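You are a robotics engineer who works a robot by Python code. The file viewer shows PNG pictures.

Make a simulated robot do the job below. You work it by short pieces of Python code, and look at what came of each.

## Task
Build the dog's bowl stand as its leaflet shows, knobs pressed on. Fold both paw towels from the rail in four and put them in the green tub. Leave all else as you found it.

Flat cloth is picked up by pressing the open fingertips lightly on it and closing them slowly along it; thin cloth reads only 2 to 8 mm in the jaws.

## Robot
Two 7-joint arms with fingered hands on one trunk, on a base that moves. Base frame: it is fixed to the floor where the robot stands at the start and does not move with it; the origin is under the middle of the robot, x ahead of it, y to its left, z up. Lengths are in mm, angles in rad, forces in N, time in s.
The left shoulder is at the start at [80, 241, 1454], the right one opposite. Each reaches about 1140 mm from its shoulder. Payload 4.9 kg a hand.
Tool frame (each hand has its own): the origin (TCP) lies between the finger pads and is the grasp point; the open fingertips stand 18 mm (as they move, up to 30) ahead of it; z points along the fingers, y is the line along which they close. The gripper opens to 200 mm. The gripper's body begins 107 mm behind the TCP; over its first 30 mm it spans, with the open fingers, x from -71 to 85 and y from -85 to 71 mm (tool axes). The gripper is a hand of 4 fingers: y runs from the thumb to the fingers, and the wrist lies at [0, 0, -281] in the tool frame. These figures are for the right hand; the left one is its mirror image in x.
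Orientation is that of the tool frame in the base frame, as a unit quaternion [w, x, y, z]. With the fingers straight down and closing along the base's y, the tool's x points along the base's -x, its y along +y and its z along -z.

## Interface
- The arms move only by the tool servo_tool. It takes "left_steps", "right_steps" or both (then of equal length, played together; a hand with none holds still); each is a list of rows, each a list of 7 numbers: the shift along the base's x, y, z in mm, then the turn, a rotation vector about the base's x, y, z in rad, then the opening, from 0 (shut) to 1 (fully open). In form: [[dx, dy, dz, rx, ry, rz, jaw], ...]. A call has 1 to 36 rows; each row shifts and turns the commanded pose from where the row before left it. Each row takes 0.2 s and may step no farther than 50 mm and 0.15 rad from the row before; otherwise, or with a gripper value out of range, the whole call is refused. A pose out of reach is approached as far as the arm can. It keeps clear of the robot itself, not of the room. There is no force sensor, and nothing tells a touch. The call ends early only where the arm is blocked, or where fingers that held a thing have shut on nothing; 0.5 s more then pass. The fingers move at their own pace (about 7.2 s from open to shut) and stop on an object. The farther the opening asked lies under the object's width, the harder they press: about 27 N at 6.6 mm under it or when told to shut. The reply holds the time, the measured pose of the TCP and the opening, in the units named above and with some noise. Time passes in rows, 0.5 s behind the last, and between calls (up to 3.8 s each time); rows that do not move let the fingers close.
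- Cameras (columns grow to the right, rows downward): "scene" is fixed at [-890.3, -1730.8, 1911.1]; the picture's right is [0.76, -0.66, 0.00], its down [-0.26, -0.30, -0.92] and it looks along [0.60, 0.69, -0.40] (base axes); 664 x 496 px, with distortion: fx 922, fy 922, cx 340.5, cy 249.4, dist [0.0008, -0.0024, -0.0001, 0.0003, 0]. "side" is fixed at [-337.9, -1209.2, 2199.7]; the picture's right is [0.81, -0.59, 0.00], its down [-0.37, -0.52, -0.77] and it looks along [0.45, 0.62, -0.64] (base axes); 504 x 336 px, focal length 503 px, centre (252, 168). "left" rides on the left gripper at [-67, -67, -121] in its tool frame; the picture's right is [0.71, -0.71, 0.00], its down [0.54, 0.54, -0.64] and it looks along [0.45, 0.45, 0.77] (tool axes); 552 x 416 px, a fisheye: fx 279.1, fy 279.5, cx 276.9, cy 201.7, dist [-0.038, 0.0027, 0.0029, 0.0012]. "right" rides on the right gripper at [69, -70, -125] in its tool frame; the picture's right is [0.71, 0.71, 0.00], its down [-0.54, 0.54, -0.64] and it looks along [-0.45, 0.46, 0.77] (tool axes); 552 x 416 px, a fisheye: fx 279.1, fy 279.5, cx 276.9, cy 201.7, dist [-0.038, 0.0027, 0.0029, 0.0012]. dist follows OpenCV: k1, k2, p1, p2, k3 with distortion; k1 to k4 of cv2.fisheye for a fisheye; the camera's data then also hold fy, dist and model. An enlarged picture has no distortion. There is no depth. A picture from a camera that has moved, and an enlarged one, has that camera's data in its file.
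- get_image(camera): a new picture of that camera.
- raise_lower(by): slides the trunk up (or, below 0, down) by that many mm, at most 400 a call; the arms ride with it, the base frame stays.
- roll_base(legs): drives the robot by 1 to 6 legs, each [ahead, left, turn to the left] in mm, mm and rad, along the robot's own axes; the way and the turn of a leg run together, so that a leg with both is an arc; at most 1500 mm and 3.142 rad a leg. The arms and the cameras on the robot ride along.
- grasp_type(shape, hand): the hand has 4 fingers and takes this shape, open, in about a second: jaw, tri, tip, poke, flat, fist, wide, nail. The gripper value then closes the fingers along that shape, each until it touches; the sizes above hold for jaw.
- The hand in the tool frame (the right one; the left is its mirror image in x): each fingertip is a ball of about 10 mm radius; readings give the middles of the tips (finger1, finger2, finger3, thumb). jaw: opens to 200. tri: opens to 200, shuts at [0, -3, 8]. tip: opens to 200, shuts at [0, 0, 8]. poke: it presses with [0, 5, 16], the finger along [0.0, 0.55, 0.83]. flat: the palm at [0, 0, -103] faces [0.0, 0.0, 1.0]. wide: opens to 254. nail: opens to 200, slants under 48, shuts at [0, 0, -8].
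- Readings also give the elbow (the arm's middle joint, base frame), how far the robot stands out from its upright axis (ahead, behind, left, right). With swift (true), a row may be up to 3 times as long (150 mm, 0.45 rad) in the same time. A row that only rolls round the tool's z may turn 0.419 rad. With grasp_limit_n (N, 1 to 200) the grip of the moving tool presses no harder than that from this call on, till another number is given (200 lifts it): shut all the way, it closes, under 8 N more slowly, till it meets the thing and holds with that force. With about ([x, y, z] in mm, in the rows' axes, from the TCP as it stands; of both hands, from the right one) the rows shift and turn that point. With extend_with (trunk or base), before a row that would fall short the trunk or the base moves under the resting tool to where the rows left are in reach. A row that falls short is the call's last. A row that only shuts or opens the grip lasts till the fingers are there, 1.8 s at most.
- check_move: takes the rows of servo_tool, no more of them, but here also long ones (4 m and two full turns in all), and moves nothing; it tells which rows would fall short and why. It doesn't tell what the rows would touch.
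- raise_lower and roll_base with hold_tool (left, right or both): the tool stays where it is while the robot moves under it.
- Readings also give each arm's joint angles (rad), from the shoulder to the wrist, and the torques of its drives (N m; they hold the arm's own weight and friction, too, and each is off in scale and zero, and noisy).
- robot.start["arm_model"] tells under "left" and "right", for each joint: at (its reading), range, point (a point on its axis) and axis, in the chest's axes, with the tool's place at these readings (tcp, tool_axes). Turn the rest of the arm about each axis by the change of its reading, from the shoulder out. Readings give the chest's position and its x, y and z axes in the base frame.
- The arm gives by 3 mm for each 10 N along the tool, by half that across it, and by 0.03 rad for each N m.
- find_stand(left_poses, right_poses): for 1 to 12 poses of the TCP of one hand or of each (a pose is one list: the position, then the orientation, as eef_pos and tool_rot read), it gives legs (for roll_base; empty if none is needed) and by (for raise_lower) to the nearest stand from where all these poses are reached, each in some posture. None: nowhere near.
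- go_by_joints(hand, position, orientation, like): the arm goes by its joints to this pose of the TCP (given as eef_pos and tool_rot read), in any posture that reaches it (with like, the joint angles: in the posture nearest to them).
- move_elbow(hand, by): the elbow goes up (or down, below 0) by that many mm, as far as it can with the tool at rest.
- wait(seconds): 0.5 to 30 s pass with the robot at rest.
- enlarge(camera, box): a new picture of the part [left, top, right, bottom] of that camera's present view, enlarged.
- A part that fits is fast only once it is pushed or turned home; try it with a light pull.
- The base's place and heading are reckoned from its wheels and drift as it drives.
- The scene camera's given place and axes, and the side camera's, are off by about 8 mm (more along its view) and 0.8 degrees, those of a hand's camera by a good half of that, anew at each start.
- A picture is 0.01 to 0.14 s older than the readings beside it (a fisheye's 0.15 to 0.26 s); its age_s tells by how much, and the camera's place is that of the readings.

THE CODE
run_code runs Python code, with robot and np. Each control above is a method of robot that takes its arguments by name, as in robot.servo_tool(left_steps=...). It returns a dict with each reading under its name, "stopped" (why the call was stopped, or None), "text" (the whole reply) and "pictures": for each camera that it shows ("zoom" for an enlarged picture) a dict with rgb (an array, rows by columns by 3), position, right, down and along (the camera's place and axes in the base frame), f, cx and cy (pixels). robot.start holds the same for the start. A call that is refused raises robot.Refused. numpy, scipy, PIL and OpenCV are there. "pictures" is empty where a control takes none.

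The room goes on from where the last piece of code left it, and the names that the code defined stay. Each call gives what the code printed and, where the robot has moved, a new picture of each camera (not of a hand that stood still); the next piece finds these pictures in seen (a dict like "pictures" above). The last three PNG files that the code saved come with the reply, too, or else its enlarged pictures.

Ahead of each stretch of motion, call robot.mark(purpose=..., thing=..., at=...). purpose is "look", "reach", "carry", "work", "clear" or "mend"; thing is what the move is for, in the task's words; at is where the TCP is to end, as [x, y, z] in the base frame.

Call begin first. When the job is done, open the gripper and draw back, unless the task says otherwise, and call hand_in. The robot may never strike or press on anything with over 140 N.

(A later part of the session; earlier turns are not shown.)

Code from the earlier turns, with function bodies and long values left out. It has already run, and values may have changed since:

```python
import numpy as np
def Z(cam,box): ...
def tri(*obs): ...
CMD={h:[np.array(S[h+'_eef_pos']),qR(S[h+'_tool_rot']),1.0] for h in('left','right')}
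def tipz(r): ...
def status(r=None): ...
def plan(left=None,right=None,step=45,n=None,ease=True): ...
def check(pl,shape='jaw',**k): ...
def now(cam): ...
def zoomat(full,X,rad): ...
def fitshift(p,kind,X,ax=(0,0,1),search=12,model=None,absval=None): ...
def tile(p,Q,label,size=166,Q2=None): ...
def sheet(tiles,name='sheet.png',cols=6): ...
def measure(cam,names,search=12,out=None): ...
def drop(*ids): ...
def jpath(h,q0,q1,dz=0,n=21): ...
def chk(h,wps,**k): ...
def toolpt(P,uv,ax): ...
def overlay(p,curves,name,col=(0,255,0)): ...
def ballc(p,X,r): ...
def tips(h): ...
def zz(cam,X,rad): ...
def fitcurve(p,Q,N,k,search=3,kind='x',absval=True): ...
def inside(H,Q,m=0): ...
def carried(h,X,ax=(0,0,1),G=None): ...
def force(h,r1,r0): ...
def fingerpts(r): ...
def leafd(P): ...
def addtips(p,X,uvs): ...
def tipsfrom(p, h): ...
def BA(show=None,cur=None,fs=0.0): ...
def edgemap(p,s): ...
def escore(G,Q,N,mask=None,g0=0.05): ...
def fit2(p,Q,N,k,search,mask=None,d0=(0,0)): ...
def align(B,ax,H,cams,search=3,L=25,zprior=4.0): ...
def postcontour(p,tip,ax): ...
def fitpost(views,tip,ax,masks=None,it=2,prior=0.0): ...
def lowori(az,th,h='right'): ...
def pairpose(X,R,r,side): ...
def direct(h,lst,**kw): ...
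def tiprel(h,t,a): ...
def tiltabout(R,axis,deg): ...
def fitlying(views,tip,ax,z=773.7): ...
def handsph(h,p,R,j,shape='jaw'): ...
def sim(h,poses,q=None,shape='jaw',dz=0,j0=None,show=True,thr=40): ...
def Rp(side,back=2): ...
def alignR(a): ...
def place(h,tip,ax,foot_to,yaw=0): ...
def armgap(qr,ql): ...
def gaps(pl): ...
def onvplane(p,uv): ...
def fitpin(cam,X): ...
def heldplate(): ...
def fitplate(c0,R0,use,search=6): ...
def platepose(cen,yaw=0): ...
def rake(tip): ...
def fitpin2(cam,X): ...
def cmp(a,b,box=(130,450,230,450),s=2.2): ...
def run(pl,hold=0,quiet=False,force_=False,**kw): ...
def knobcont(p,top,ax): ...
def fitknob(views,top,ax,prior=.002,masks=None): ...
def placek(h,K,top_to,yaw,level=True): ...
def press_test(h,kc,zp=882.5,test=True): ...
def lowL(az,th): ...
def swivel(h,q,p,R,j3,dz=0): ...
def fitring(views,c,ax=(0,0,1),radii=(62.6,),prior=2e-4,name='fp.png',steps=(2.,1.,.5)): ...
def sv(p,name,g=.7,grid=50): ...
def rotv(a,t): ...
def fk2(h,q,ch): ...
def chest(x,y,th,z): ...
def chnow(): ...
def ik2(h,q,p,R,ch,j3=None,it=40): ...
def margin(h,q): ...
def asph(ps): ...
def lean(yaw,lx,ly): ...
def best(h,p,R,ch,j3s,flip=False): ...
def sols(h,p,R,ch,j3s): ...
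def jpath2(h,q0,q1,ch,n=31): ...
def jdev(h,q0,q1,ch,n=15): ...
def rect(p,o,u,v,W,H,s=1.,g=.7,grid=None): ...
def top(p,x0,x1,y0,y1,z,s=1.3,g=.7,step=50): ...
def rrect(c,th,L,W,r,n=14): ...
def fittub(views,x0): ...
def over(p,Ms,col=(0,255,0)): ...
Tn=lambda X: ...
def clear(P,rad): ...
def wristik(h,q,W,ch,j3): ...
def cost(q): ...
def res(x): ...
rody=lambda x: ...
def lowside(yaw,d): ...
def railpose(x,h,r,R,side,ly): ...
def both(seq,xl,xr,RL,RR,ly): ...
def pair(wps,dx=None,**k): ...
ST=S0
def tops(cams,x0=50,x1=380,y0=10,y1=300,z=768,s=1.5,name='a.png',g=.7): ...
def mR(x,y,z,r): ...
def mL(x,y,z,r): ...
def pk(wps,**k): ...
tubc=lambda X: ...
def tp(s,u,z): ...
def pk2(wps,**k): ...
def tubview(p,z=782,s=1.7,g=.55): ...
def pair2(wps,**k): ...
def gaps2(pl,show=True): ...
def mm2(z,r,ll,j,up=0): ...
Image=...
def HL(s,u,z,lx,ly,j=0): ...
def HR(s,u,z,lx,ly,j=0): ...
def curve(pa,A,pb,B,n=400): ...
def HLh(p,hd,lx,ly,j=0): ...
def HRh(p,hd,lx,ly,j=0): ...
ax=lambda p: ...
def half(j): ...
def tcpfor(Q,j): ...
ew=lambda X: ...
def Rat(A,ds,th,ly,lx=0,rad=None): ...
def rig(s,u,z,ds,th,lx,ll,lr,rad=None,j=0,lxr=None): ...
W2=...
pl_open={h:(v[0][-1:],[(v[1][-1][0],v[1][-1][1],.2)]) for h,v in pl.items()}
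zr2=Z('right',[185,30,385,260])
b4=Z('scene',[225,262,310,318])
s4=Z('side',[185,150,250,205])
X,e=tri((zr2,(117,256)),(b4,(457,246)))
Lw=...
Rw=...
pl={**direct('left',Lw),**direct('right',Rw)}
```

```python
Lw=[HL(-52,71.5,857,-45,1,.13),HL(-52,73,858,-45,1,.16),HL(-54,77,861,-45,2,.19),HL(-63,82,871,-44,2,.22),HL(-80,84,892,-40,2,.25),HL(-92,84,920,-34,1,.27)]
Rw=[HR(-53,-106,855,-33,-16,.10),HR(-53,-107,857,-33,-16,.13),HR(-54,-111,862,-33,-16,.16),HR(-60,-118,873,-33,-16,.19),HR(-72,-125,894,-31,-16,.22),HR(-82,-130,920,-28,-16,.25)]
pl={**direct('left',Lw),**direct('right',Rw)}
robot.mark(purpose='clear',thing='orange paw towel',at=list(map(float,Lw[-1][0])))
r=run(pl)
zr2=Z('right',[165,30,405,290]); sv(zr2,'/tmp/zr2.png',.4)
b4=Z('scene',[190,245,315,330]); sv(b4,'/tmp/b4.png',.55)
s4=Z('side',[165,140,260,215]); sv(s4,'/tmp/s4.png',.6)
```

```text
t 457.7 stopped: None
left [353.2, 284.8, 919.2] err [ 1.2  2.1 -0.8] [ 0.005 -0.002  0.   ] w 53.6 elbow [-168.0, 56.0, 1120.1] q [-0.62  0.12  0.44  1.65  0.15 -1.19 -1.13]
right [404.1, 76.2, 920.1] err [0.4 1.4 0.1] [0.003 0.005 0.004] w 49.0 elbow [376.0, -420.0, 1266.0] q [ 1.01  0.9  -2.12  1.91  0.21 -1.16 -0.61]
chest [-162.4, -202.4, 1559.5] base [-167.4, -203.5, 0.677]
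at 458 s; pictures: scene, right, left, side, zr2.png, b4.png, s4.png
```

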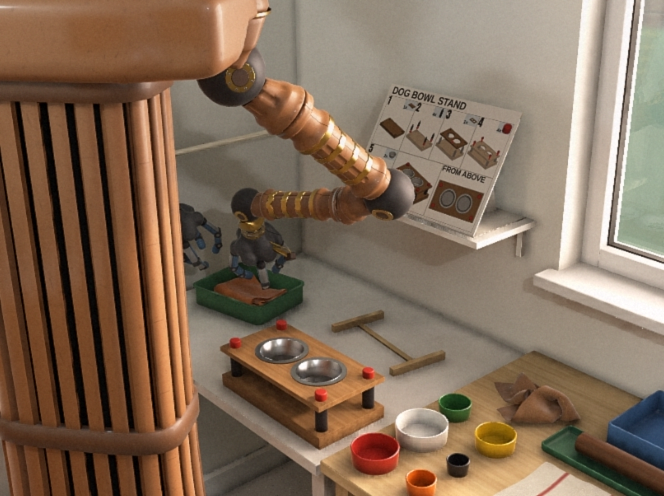

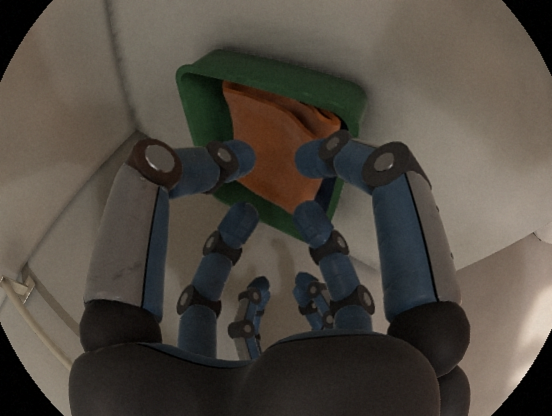

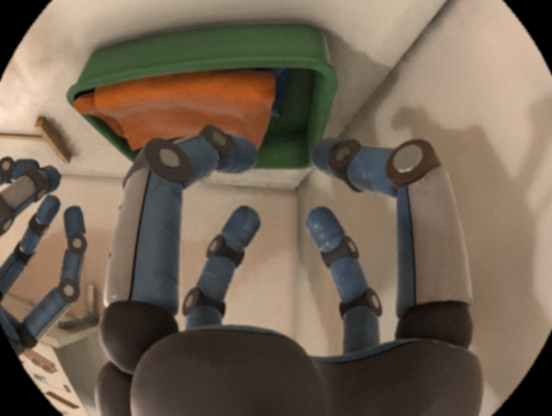

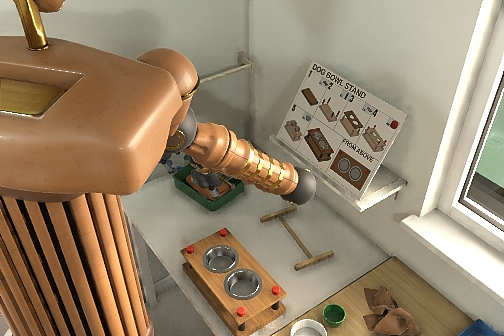

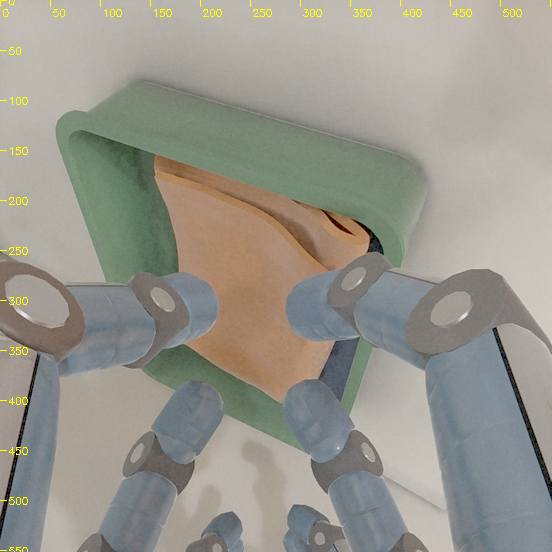

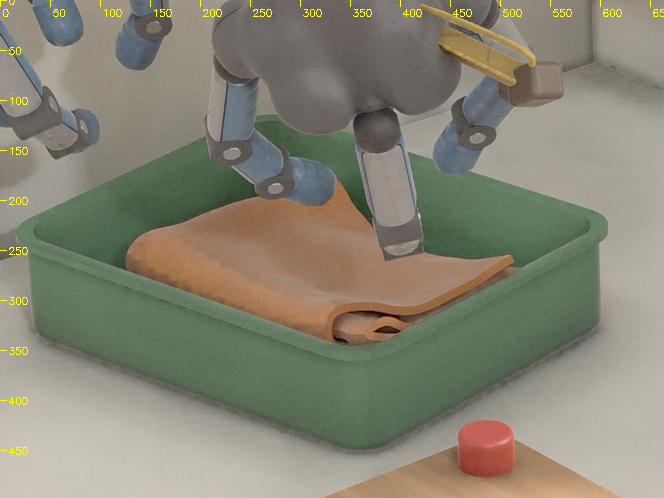

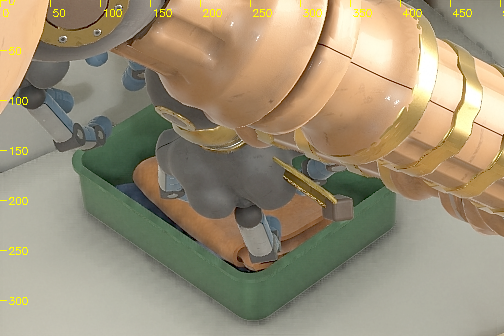

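```python
Lw=[HL(-108,60,1000,-24,-5,.42),HL(-135,30,1075,-14,-8,.55)]
Rw=[HR(-55,-145,1000,-18,-14,.42),HR(-10,-165,1075,-8,-10,.55)]
pl=plan(left=Lw,right=Rw,n=10)
check(pl,j0=.27); gaps2(pl)
```

```text
left 10 rows; ikerr 0.0002 q [-0.73  0.32  0.36  1.88 -0.24 -1.91 -0.99] elbow [ -80.   40. 1147.] 
  hand {} arm {'rod': (40, 0)}
right 10 rows; ikerr 0.0 q [ 0.94  1.24 -1.8   1.9   1.06 -1.29 -0.85] elbow [ 460. -413. 1406.] 
  hand {'shelf': (37, 9)} arm {}
every row is in reach
left fingertips at the last pose, as now bent (base frame): [[304.0, 194.0, 1057.0], [353.0, 205.0, 1070.0], [342.0, 255.0, 1077.0], [292.0, 245.0, 1064.0]]
right fingertips at the last pose, as now bent (base frame): [[463.0, 29.0, 1059.0], [453.0, 76.0, 1068.0], [501.0, 87.0, 1075.0], [511.0, 40.0, 1066.0]]
gap [96, 94, 93, 93, 90, 82, 73, 67, 65, 64]
at 458 s; pictures: scene, side
```

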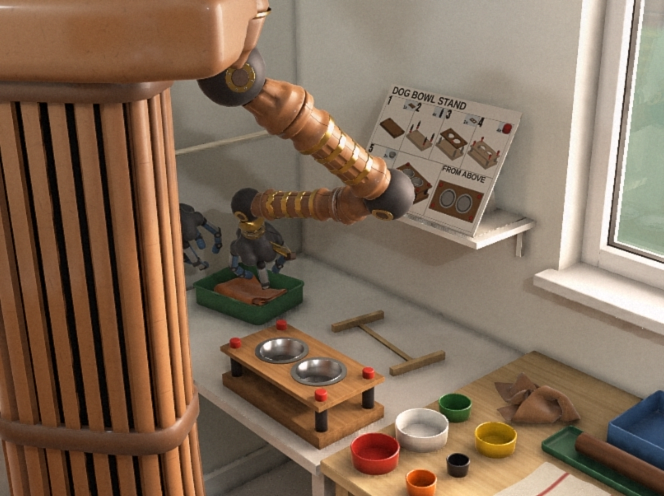

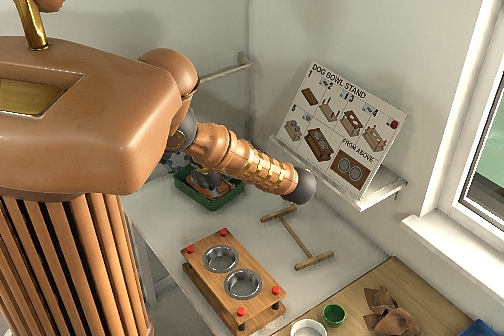

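```python
Rw=[HR(-62,-140,1000,-19,-14,.42),HR(-30,-152,1075,-10,-10,.55)]
Lw=[HL(-108,62,1000,-24,-5,.42),HL(-138,38,1075,-14,-7,.55)]
pl=plan(left=Lw,right=Rw,n=10)
check(pl,j0=.27); gaps2(pl)
robot.mark(purpose='clear',thing='orange paw towel',at=list(map(float,Lw[-1][0])))
r=run(pl)
ims=[]; ZZ={}
for c in ('left','right','side','scene'):
    p=zoomat(now(c),tp(0,0,795),150); ZZ[c]=p; ims.append(tubview(p,z=803))
Image.fromarray(np.vstack([np.hstack(ims[:2]),np.hstack(ims[2:])])).save('/tmp/tub.png')
b4=Z('scene',[190,245,315,330]); sv(b4,'/tmp/b4.png',.55)
s4=Z('side',[168,148,252,215]); sv(s4,'/tmp/s4.png',.6)
```

```text
left 10 rows; ikerr 0.0002 q [-0.71  0.32  0.38  1.89 -0.21 -1.92 -1.01] elbow [ -82.   43. 1147.] 
  hand {} arm {'rod': (40, 0)}
right 10 rows; ikerr 0.0 q [ 0.93  1.21 -1.8   1.95  0.98 -1.33 -0.78] elbow [ 456. -406. 1394.] 
  hand {} arm {}
every row is in reach
left fingertips at the last pose, as now bent (base frame): [[299.0, 201.0, 1057.0], [348.0, 212.0, 1070.0], [337.0, 262.0, 1076.0], [287.0, 252.0, 1064.0]]
right fingertips at the last pose, as now bent (base frame): [[442.0, 38.0, 1058.0], [432.0, 85.0, 1067.0], [479.0, 95.0, 1075.0], [489.0, 49.0, 1067.0]]
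gap [95, 92, 89, 88, 86, 83, 74, 65, 60, 58]
t 460.2 stopped: None
left [316.8, 230.4, 1074.4] err [ 0.9  1.8 -0.6] [ 0.001  0.001 -0.004] w 109.7 elbow [-83.0, 43.0, 1145.0] q [-0.71  0.31  0.38  1.89 -0.21 -1.91 -1.02]
right [458.6, 65.0, 1074.5] err [-0.5  1.6 -0.5] [0.002 0.004 0.006] w 109.1 elbow [446.0, -408.0, 1369.0] q [ 0.94  1.15 -1.76  1.96  0.94 -1.38 -0.83]
chest [-161.5, -202.6, 1559.4] base [-167.4, -203.5, 0.677]
at 460 s; pictures: scene, right, left, side, tub.png, b4.png, s4.png
```

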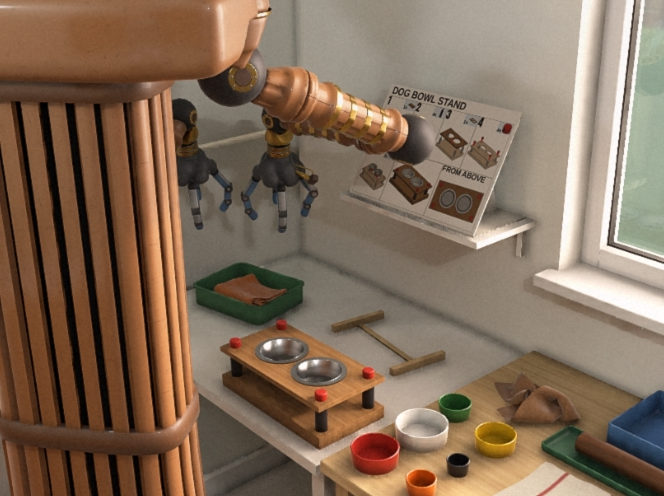

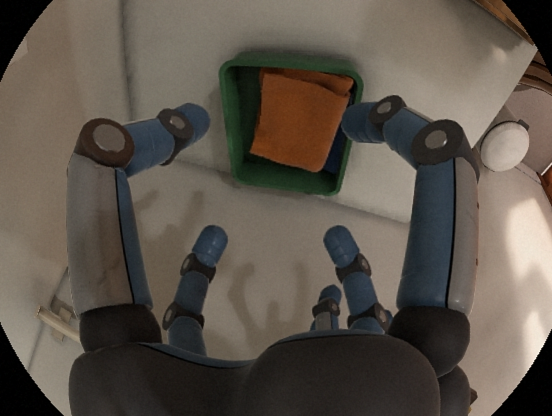

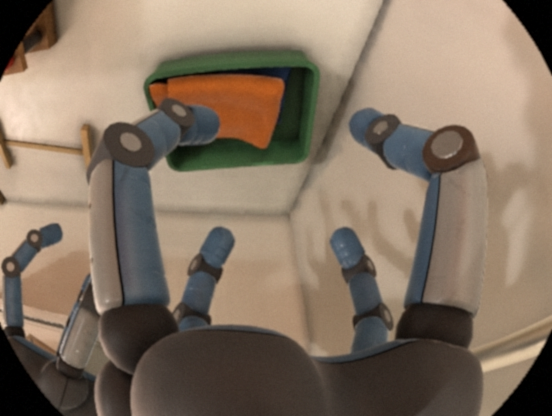

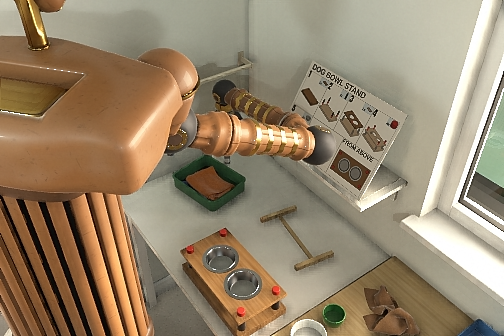

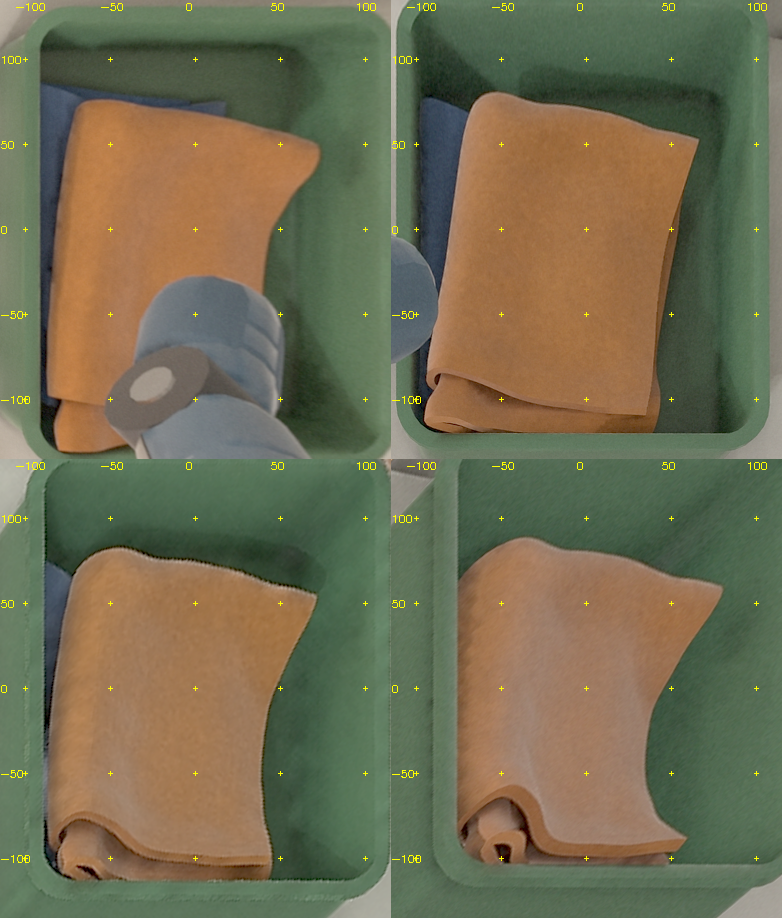

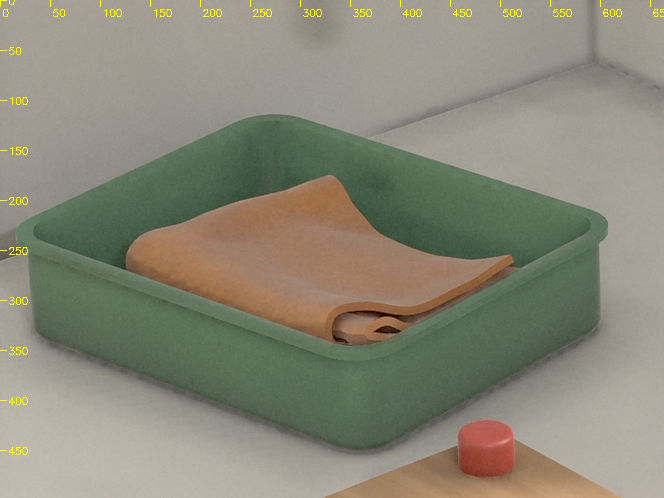

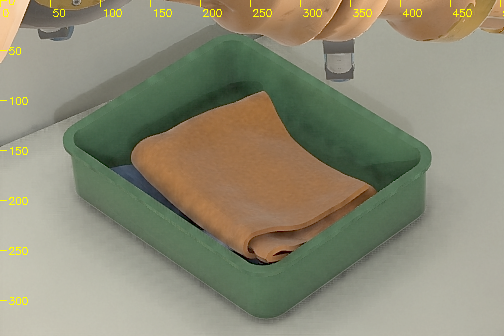

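```python
pL=zoomat(now('left'),tp(-10,60,785),85); pR=zoomat(now('right'),tp(-10,0,785),130)
sv(pL,'/tmp/pL.png',.45); sv(pR,'/tmp/pR.png',.45)
Image.fromarray(np.hstack([tubview(ZZ['left'],z=778,g=.4),tubview(ZZ['right'],z=778,g=.4)])).save('/tmp/tub2.png')
```

```text
at 460 s; pictures: pL.png, pR.png, tub2.png
```

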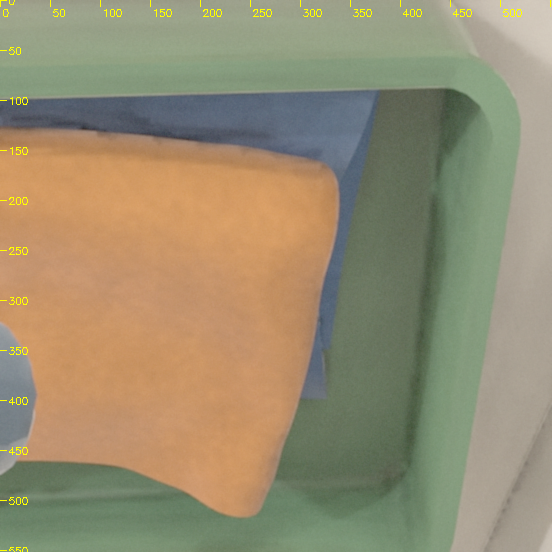

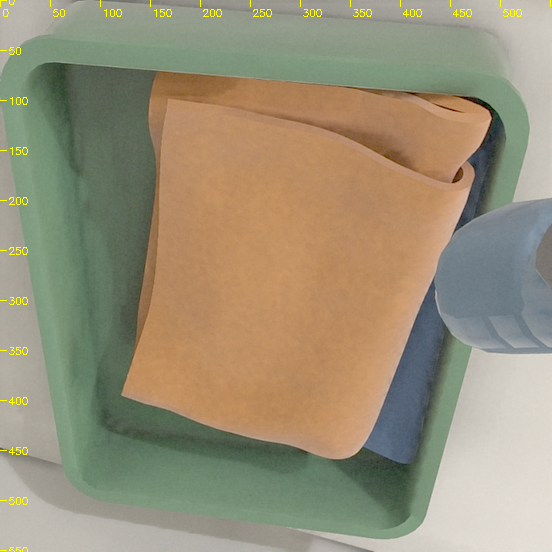

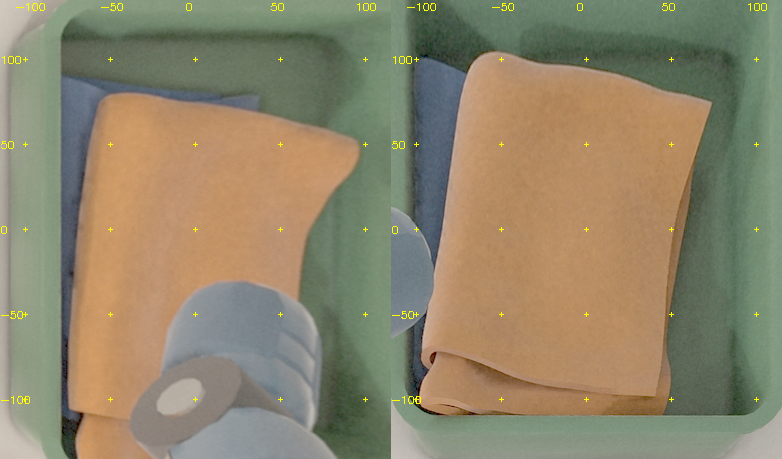

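```python
a=Z('scene',[205,305,400,455]); sv(a,'/tmp/a.png',.8,grid=0)
b=Z('side',[170,215,300,336]); sv(b,'/tmp/b.png',.8,grid=0)
p0=robot.start['pictures']['scene']['rgb']; p1=now('scene')['rgb']; q0=robot.start['pictures']['side']['rgb']; q1=now('side')['rgb']
W_=p0.shape[1]; pad=lambda x:np.pad(x,((0,0),(0,W_-x.shape[1]),(0,0)))
Image.fromarray(np.vstack([np.hstack([p0,p1]),np.hstack([pad(q0),pad(q1)])])).save('/tmp/cmp.png')
```

```text
at 460 s; pictures: a.png, b.png, cmp.png
```

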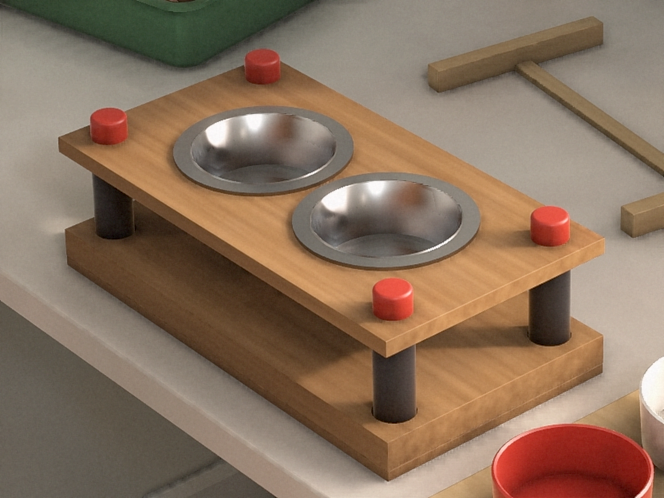

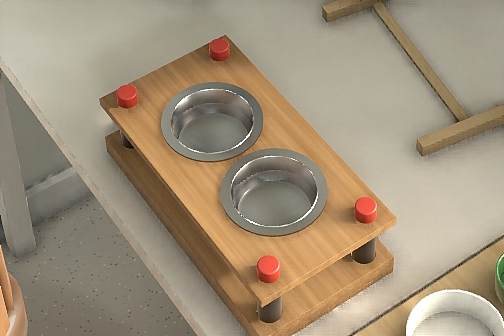

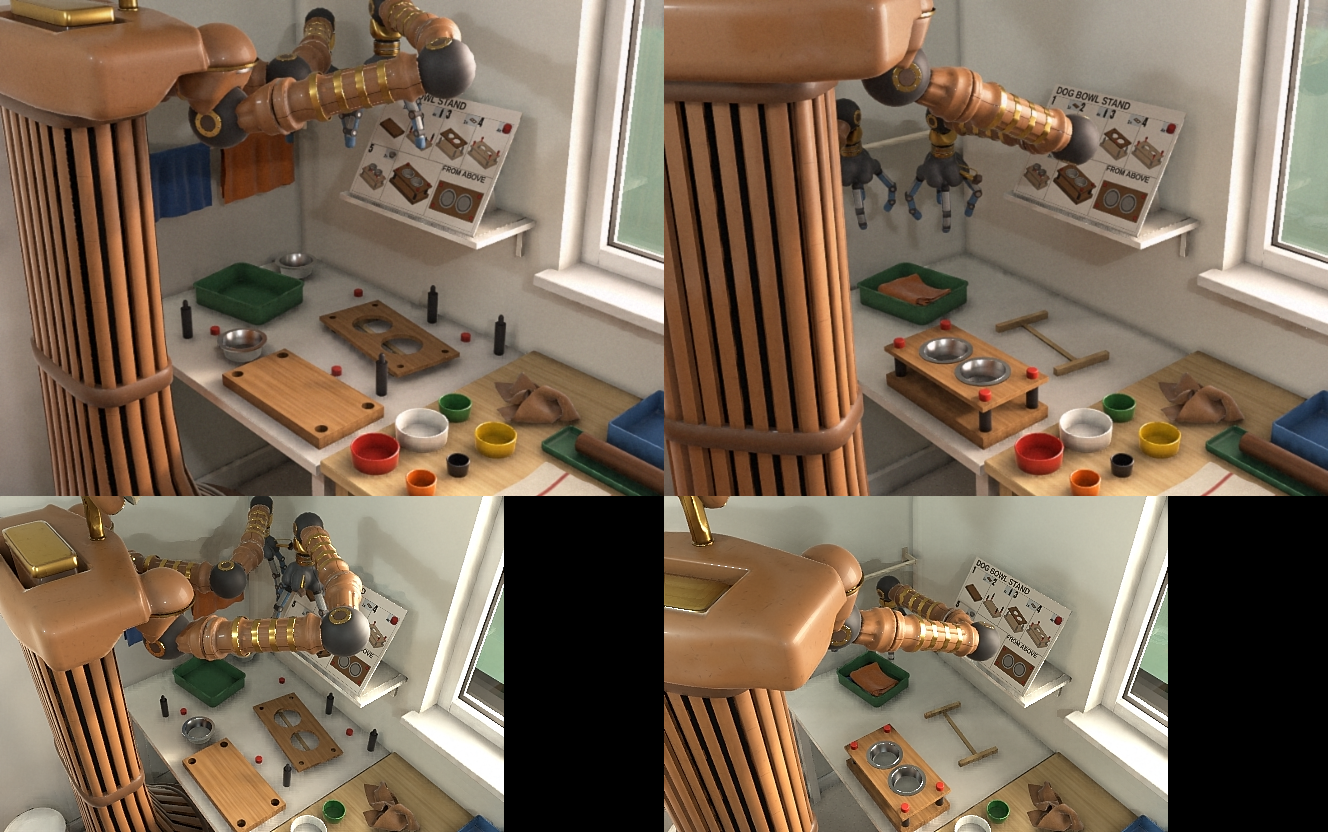

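```python
for n,o in dict(farleft=[(b4,(330,177)),(s4,(264,92)),(pR,(123,396))], topcorner=[(b4,(512,259)),(s4,(367,188)),(pR,(168,100))], ridge_out=[(b4,(331,314)),(s4,(247,241)),(pR,(471,172))], ridge_in=[(b4,(368,330)),(s4,(267,255)),(pR,(489,116))]).items():
    X,e=tri(*o); print(n,tubc(X),e)
status()
```

```text
farleft [ 62.  44. 813.] [0.9, 0.2, 1.1]
topcorner [  30. -114.  817.] [0.7, 1.1, 0.9]
ridge_out [-91. -99. 829.] [1.6, 1.2, 2.8]
ridge_in [ -92. -123.  828.] [0.7, 1.3, 0.7]
t 460.2 stopped: None
left [316.8, 230.4, 1074.4] err [ 0.9  1.8 -0.6] [ 0.001  0.001 -0.004] w 109.7 elbow [-83.0, 43.0, 1145.0] q [-0.71  0.31  0.38  1.89 -0.21 -1.91 -1.02]
right [458.6, 65.0, 1074.5] err [-0.5  1.6 -0.5] [0.002 0.004 0.006] w 109.1 elbow [446.0, -408.0, 1369.0] q [ 0.94  1.15 -1.76  1.96  0.94 -1.38 -0.83]
chest [-161.5, -202.6, 1559.4] base [-167.4, -203.5, 0.677]
at 460 s; pictures: none, as the robot has not moved
```

```python
X=tp(-85,-110,818)
for c,n in (('right','a'),('left','b'),('side','c')):
    p=zoomat(now(c),X,45); sv(p,f'/tmp/{n}.png',.45,grid=0)
```

```text
at 460 s; pictures: a.png, b.png, c.png
```

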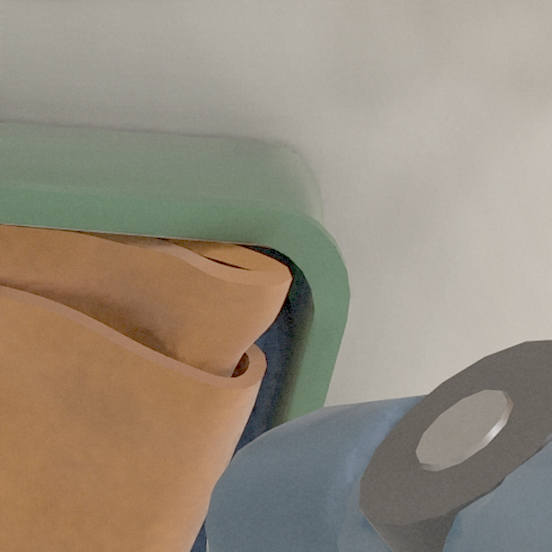

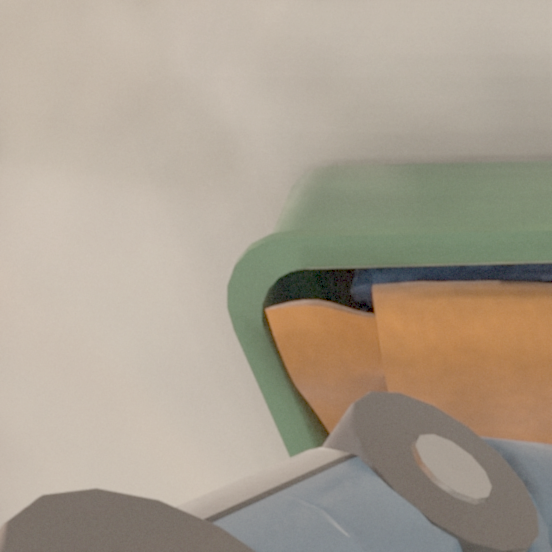

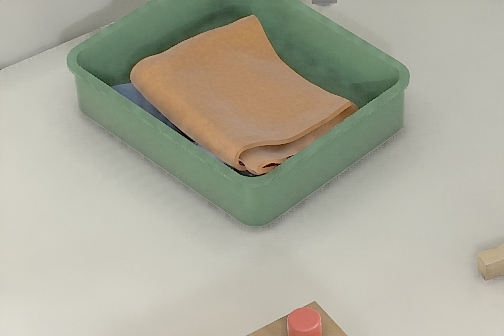

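Request:
hand_in()

```text
Handed in.
```

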